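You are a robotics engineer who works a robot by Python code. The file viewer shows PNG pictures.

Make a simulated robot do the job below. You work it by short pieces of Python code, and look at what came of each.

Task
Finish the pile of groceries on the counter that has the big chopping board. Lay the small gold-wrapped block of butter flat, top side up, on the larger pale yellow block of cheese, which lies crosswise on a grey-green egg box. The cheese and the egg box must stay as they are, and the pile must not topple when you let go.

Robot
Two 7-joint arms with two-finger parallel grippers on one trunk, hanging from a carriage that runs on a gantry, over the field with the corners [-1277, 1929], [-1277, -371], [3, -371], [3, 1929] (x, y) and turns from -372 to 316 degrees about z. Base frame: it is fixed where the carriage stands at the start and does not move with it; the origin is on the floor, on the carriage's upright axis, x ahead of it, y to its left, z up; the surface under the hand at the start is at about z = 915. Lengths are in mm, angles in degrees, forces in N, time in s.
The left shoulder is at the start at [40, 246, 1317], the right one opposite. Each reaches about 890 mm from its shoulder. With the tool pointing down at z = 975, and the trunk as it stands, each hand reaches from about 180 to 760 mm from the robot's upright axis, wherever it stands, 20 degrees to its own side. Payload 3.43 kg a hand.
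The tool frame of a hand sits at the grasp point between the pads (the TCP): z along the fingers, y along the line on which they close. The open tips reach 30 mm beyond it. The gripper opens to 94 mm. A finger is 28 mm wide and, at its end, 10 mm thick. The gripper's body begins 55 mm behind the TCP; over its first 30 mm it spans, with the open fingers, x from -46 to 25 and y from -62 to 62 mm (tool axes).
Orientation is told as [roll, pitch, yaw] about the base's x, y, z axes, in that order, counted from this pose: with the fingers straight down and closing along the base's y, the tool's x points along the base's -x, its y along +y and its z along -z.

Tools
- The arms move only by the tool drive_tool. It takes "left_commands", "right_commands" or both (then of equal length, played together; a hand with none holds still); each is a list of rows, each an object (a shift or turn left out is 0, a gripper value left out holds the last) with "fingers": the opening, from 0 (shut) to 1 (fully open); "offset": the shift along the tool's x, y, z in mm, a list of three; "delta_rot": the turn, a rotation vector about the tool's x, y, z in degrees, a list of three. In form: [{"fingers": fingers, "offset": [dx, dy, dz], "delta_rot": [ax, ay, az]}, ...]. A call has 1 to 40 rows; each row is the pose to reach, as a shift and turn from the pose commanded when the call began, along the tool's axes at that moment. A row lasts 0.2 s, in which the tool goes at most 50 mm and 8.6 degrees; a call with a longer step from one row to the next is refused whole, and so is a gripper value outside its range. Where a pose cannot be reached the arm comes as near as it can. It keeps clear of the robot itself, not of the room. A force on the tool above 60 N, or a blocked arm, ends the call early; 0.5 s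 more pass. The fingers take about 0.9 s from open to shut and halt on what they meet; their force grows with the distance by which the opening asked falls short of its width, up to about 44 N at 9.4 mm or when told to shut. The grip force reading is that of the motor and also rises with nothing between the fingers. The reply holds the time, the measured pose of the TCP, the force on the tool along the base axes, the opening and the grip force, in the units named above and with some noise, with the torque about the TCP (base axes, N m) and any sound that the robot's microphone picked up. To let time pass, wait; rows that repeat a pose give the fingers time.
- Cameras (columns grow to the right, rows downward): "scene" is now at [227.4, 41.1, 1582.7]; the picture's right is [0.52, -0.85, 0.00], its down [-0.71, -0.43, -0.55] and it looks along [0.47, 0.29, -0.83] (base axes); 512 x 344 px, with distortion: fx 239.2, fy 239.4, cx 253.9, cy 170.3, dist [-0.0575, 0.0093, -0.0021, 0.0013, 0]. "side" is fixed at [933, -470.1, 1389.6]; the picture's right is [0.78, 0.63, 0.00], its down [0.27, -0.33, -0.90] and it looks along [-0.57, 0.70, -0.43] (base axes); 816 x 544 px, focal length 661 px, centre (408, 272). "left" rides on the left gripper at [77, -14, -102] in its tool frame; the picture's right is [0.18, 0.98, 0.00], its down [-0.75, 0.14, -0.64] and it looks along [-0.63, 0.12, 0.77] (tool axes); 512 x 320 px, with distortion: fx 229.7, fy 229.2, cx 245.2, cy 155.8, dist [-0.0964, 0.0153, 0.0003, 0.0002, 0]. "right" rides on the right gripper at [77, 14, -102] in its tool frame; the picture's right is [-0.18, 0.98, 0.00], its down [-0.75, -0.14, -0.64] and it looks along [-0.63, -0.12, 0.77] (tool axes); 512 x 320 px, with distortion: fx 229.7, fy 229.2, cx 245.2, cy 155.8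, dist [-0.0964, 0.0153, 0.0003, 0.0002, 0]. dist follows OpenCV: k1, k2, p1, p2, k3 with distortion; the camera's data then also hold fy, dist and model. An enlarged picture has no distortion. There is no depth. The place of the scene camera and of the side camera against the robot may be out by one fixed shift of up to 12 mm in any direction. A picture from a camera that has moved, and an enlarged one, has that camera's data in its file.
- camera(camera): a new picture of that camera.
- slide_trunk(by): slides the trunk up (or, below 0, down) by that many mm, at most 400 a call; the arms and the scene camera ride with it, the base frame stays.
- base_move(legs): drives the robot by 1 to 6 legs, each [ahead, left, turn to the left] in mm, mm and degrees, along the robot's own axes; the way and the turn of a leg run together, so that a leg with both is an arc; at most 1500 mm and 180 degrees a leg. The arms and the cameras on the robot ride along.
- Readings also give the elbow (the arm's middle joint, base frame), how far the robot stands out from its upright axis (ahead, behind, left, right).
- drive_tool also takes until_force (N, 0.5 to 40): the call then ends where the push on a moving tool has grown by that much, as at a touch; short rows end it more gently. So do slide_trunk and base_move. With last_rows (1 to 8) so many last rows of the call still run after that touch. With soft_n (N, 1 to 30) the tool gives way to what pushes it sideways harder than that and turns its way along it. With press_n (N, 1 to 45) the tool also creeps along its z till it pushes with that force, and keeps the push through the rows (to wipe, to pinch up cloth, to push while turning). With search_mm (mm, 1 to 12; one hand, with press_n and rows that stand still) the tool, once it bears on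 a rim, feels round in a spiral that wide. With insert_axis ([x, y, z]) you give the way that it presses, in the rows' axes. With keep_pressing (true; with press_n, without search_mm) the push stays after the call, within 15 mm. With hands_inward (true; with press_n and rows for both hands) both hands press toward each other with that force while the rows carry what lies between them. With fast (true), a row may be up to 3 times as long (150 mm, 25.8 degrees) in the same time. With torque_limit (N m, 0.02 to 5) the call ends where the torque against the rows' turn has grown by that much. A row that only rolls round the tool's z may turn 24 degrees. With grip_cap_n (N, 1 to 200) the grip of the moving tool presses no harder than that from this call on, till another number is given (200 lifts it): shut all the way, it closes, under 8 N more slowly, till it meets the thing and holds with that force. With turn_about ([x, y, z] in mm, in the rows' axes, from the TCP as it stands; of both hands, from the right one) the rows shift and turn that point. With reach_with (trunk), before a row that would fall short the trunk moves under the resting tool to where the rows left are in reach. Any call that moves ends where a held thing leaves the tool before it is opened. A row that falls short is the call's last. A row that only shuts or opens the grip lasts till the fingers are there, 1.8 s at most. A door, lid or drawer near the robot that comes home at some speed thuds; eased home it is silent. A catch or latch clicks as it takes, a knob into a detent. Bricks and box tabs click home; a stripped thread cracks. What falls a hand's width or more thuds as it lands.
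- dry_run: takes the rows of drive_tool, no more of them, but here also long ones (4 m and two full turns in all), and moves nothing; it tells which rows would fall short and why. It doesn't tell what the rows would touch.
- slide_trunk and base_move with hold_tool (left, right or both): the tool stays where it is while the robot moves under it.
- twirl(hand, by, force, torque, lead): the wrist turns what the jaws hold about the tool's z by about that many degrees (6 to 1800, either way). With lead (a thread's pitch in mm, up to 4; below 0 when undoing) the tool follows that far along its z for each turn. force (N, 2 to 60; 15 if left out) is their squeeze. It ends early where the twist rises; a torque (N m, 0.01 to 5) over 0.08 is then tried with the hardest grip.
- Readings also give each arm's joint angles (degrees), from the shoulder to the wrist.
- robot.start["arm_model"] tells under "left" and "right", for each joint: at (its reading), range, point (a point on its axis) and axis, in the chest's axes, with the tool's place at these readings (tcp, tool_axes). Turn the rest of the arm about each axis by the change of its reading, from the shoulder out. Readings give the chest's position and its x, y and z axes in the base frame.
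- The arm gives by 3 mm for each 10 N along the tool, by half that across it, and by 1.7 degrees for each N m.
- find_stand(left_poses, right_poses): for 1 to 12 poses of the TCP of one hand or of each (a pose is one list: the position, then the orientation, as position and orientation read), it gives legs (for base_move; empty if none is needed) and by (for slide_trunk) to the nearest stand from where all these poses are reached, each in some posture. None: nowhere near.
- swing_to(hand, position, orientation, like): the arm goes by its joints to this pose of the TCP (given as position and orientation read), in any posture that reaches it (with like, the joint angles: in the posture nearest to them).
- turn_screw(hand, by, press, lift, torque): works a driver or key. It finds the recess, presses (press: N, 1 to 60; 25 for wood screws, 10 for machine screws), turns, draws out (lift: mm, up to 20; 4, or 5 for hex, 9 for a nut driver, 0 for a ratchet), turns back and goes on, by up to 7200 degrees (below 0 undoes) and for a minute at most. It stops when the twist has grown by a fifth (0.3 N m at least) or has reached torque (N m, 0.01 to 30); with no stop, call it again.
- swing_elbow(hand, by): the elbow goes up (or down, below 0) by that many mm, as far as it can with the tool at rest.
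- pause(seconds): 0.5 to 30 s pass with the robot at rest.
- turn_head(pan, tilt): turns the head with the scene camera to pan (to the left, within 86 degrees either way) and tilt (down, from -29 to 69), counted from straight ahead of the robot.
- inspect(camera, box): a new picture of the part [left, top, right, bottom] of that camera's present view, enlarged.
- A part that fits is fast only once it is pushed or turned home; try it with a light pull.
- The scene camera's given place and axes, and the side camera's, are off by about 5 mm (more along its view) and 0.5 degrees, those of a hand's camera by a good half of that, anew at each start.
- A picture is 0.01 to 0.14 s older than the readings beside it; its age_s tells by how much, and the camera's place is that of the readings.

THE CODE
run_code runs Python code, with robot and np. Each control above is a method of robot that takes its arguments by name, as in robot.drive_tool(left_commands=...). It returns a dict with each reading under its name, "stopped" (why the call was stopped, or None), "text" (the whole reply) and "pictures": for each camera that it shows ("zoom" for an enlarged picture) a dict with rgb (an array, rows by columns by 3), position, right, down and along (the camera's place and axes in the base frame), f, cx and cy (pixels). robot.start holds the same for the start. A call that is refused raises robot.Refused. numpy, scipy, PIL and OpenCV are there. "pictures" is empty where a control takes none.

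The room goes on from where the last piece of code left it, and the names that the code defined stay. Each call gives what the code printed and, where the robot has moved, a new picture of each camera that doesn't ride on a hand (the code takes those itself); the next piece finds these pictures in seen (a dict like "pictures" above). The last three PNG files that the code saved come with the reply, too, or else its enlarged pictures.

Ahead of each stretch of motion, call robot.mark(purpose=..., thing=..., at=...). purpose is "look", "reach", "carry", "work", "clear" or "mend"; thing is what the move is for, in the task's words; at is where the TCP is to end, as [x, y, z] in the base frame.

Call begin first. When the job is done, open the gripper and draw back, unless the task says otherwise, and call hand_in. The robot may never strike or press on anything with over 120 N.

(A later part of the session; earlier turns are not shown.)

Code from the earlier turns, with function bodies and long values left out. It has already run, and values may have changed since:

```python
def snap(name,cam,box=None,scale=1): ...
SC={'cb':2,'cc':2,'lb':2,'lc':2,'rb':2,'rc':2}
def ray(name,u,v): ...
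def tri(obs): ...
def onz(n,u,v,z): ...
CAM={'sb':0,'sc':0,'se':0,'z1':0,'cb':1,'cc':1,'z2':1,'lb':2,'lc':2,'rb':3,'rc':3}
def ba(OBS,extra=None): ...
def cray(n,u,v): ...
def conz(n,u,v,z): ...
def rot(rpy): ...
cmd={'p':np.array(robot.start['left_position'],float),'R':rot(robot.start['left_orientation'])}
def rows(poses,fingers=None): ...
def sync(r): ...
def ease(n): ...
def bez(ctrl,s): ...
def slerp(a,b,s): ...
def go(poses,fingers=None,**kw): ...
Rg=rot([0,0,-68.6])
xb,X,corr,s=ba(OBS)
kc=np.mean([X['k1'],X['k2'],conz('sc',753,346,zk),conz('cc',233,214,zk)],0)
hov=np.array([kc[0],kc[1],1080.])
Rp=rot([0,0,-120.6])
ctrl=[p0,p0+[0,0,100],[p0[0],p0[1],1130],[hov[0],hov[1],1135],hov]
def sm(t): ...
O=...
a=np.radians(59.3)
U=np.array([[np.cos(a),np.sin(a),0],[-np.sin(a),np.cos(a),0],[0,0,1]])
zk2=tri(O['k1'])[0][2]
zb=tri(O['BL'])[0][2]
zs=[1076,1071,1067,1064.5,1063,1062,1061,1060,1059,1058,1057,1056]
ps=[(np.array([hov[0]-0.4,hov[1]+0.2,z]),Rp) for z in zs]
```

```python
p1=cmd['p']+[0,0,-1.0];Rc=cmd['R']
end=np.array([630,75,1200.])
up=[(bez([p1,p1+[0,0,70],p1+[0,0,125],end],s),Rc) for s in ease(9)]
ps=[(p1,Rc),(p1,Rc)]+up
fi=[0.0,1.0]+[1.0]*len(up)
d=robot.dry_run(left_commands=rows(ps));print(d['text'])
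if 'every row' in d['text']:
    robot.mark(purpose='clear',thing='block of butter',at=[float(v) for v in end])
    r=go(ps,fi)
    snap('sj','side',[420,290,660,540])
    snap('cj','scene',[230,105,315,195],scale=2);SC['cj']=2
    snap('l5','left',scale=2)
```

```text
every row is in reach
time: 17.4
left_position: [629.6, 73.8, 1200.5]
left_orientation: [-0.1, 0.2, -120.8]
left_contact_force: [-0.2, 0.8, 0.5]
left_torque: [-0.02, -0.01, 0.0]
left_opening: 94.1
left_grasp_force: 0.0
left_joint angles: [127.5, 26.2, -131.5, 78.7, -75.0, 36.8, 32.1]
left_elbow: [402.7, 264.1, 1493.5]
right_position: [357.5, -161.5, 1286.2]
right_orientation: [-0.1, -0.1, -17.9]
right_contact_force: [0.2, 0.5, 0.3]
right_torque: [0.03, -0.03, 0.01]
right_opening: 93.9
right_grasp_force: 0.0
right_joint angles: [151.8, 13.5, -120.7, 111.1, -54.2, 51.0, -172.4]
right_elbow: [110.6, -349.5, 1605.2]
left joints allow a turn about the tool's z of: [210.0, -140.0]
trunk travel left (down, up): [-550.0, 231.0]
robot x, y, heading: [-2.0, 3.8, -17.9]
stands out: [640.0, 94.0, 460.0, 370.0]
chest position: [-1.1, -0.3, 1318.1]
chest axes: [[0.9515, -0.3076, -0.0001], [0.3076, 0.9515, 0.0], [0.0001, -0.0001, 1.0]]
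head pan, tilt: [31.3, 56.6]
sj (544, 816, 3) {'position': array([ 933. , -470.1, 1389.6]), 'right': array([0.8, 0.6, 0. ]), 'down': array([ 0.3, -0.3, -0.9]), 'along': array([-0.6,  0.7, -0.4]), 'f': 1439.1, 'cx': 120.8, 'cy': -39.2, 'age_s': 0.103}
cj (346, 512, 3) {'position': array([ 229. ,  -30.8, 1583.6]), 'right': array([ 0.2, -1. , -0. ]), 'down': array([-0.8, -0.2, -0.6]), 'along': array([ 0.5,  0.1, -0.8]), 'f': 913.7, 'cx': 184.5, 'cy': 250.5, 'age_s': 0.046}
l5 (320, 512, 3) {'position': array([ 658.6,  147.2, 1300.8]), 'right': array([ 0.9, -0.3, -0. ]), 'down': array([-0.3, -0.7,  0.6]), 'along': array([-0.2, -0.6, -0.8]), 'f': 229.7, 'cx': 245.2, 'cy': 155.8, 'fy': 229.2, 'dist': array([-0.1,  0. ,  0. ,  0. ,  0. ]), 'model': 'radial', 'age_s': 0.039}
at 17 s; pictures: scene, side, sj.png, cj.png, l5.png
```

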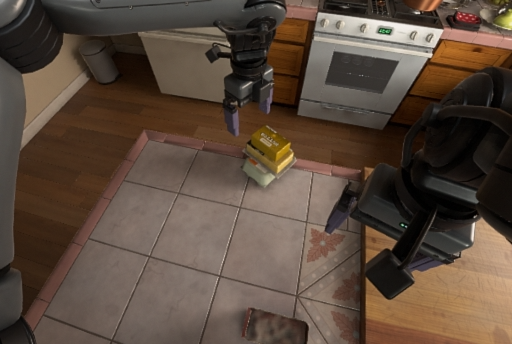

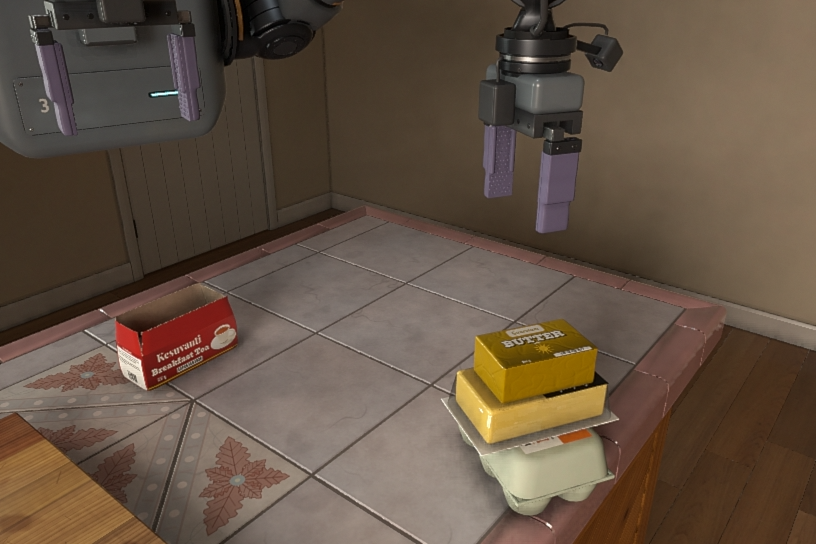

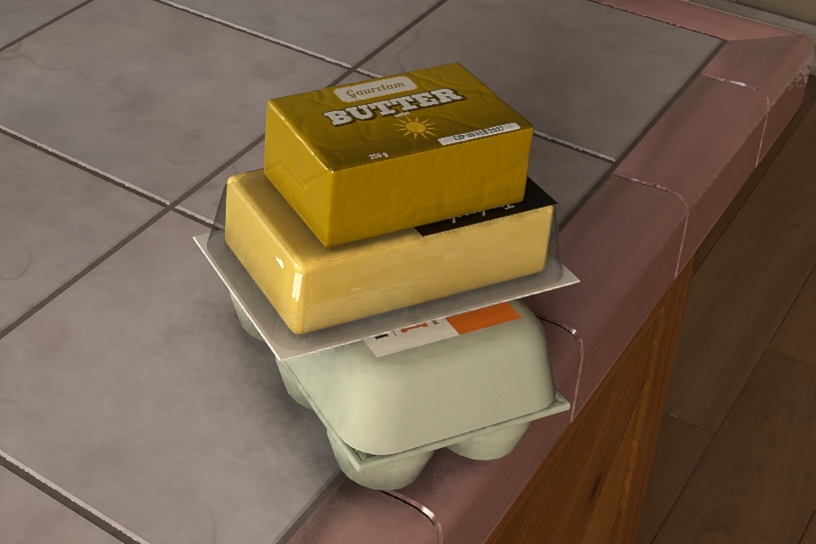

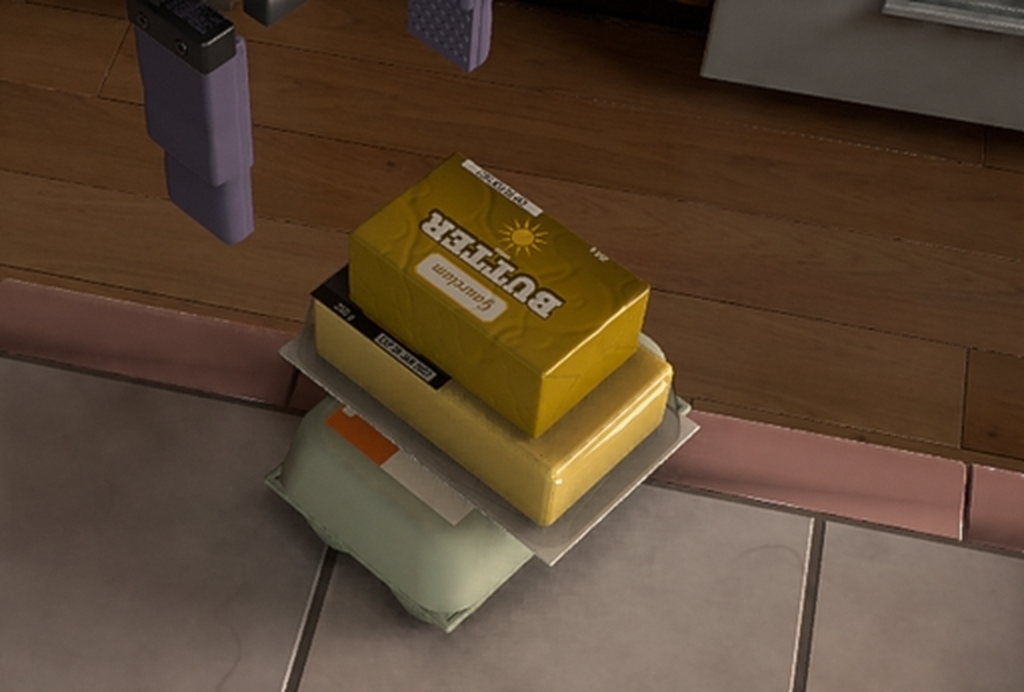

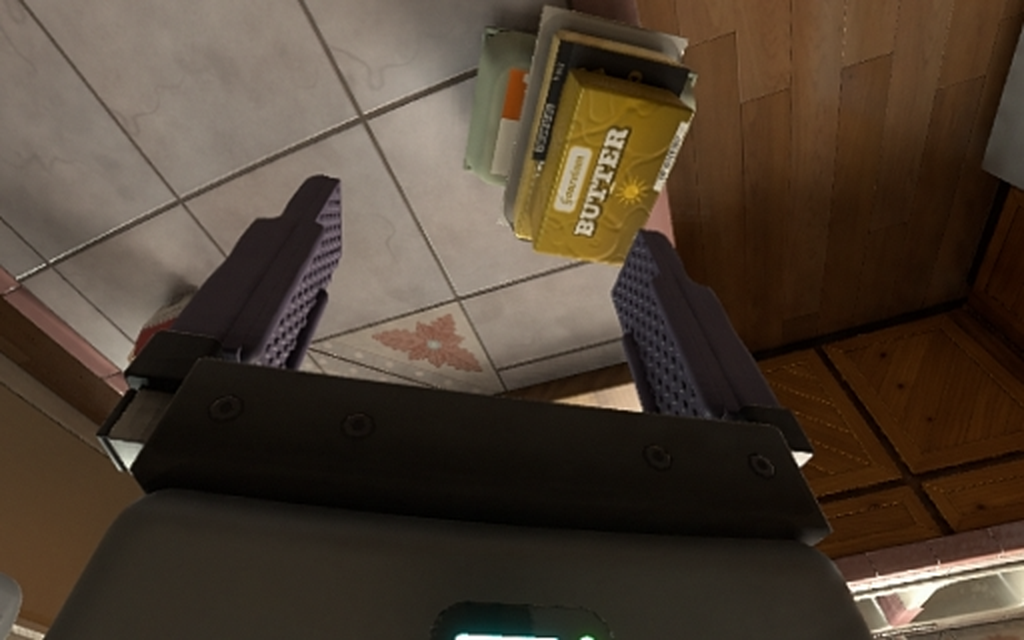

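Request:
hand_in()

```text
Handed in.
```

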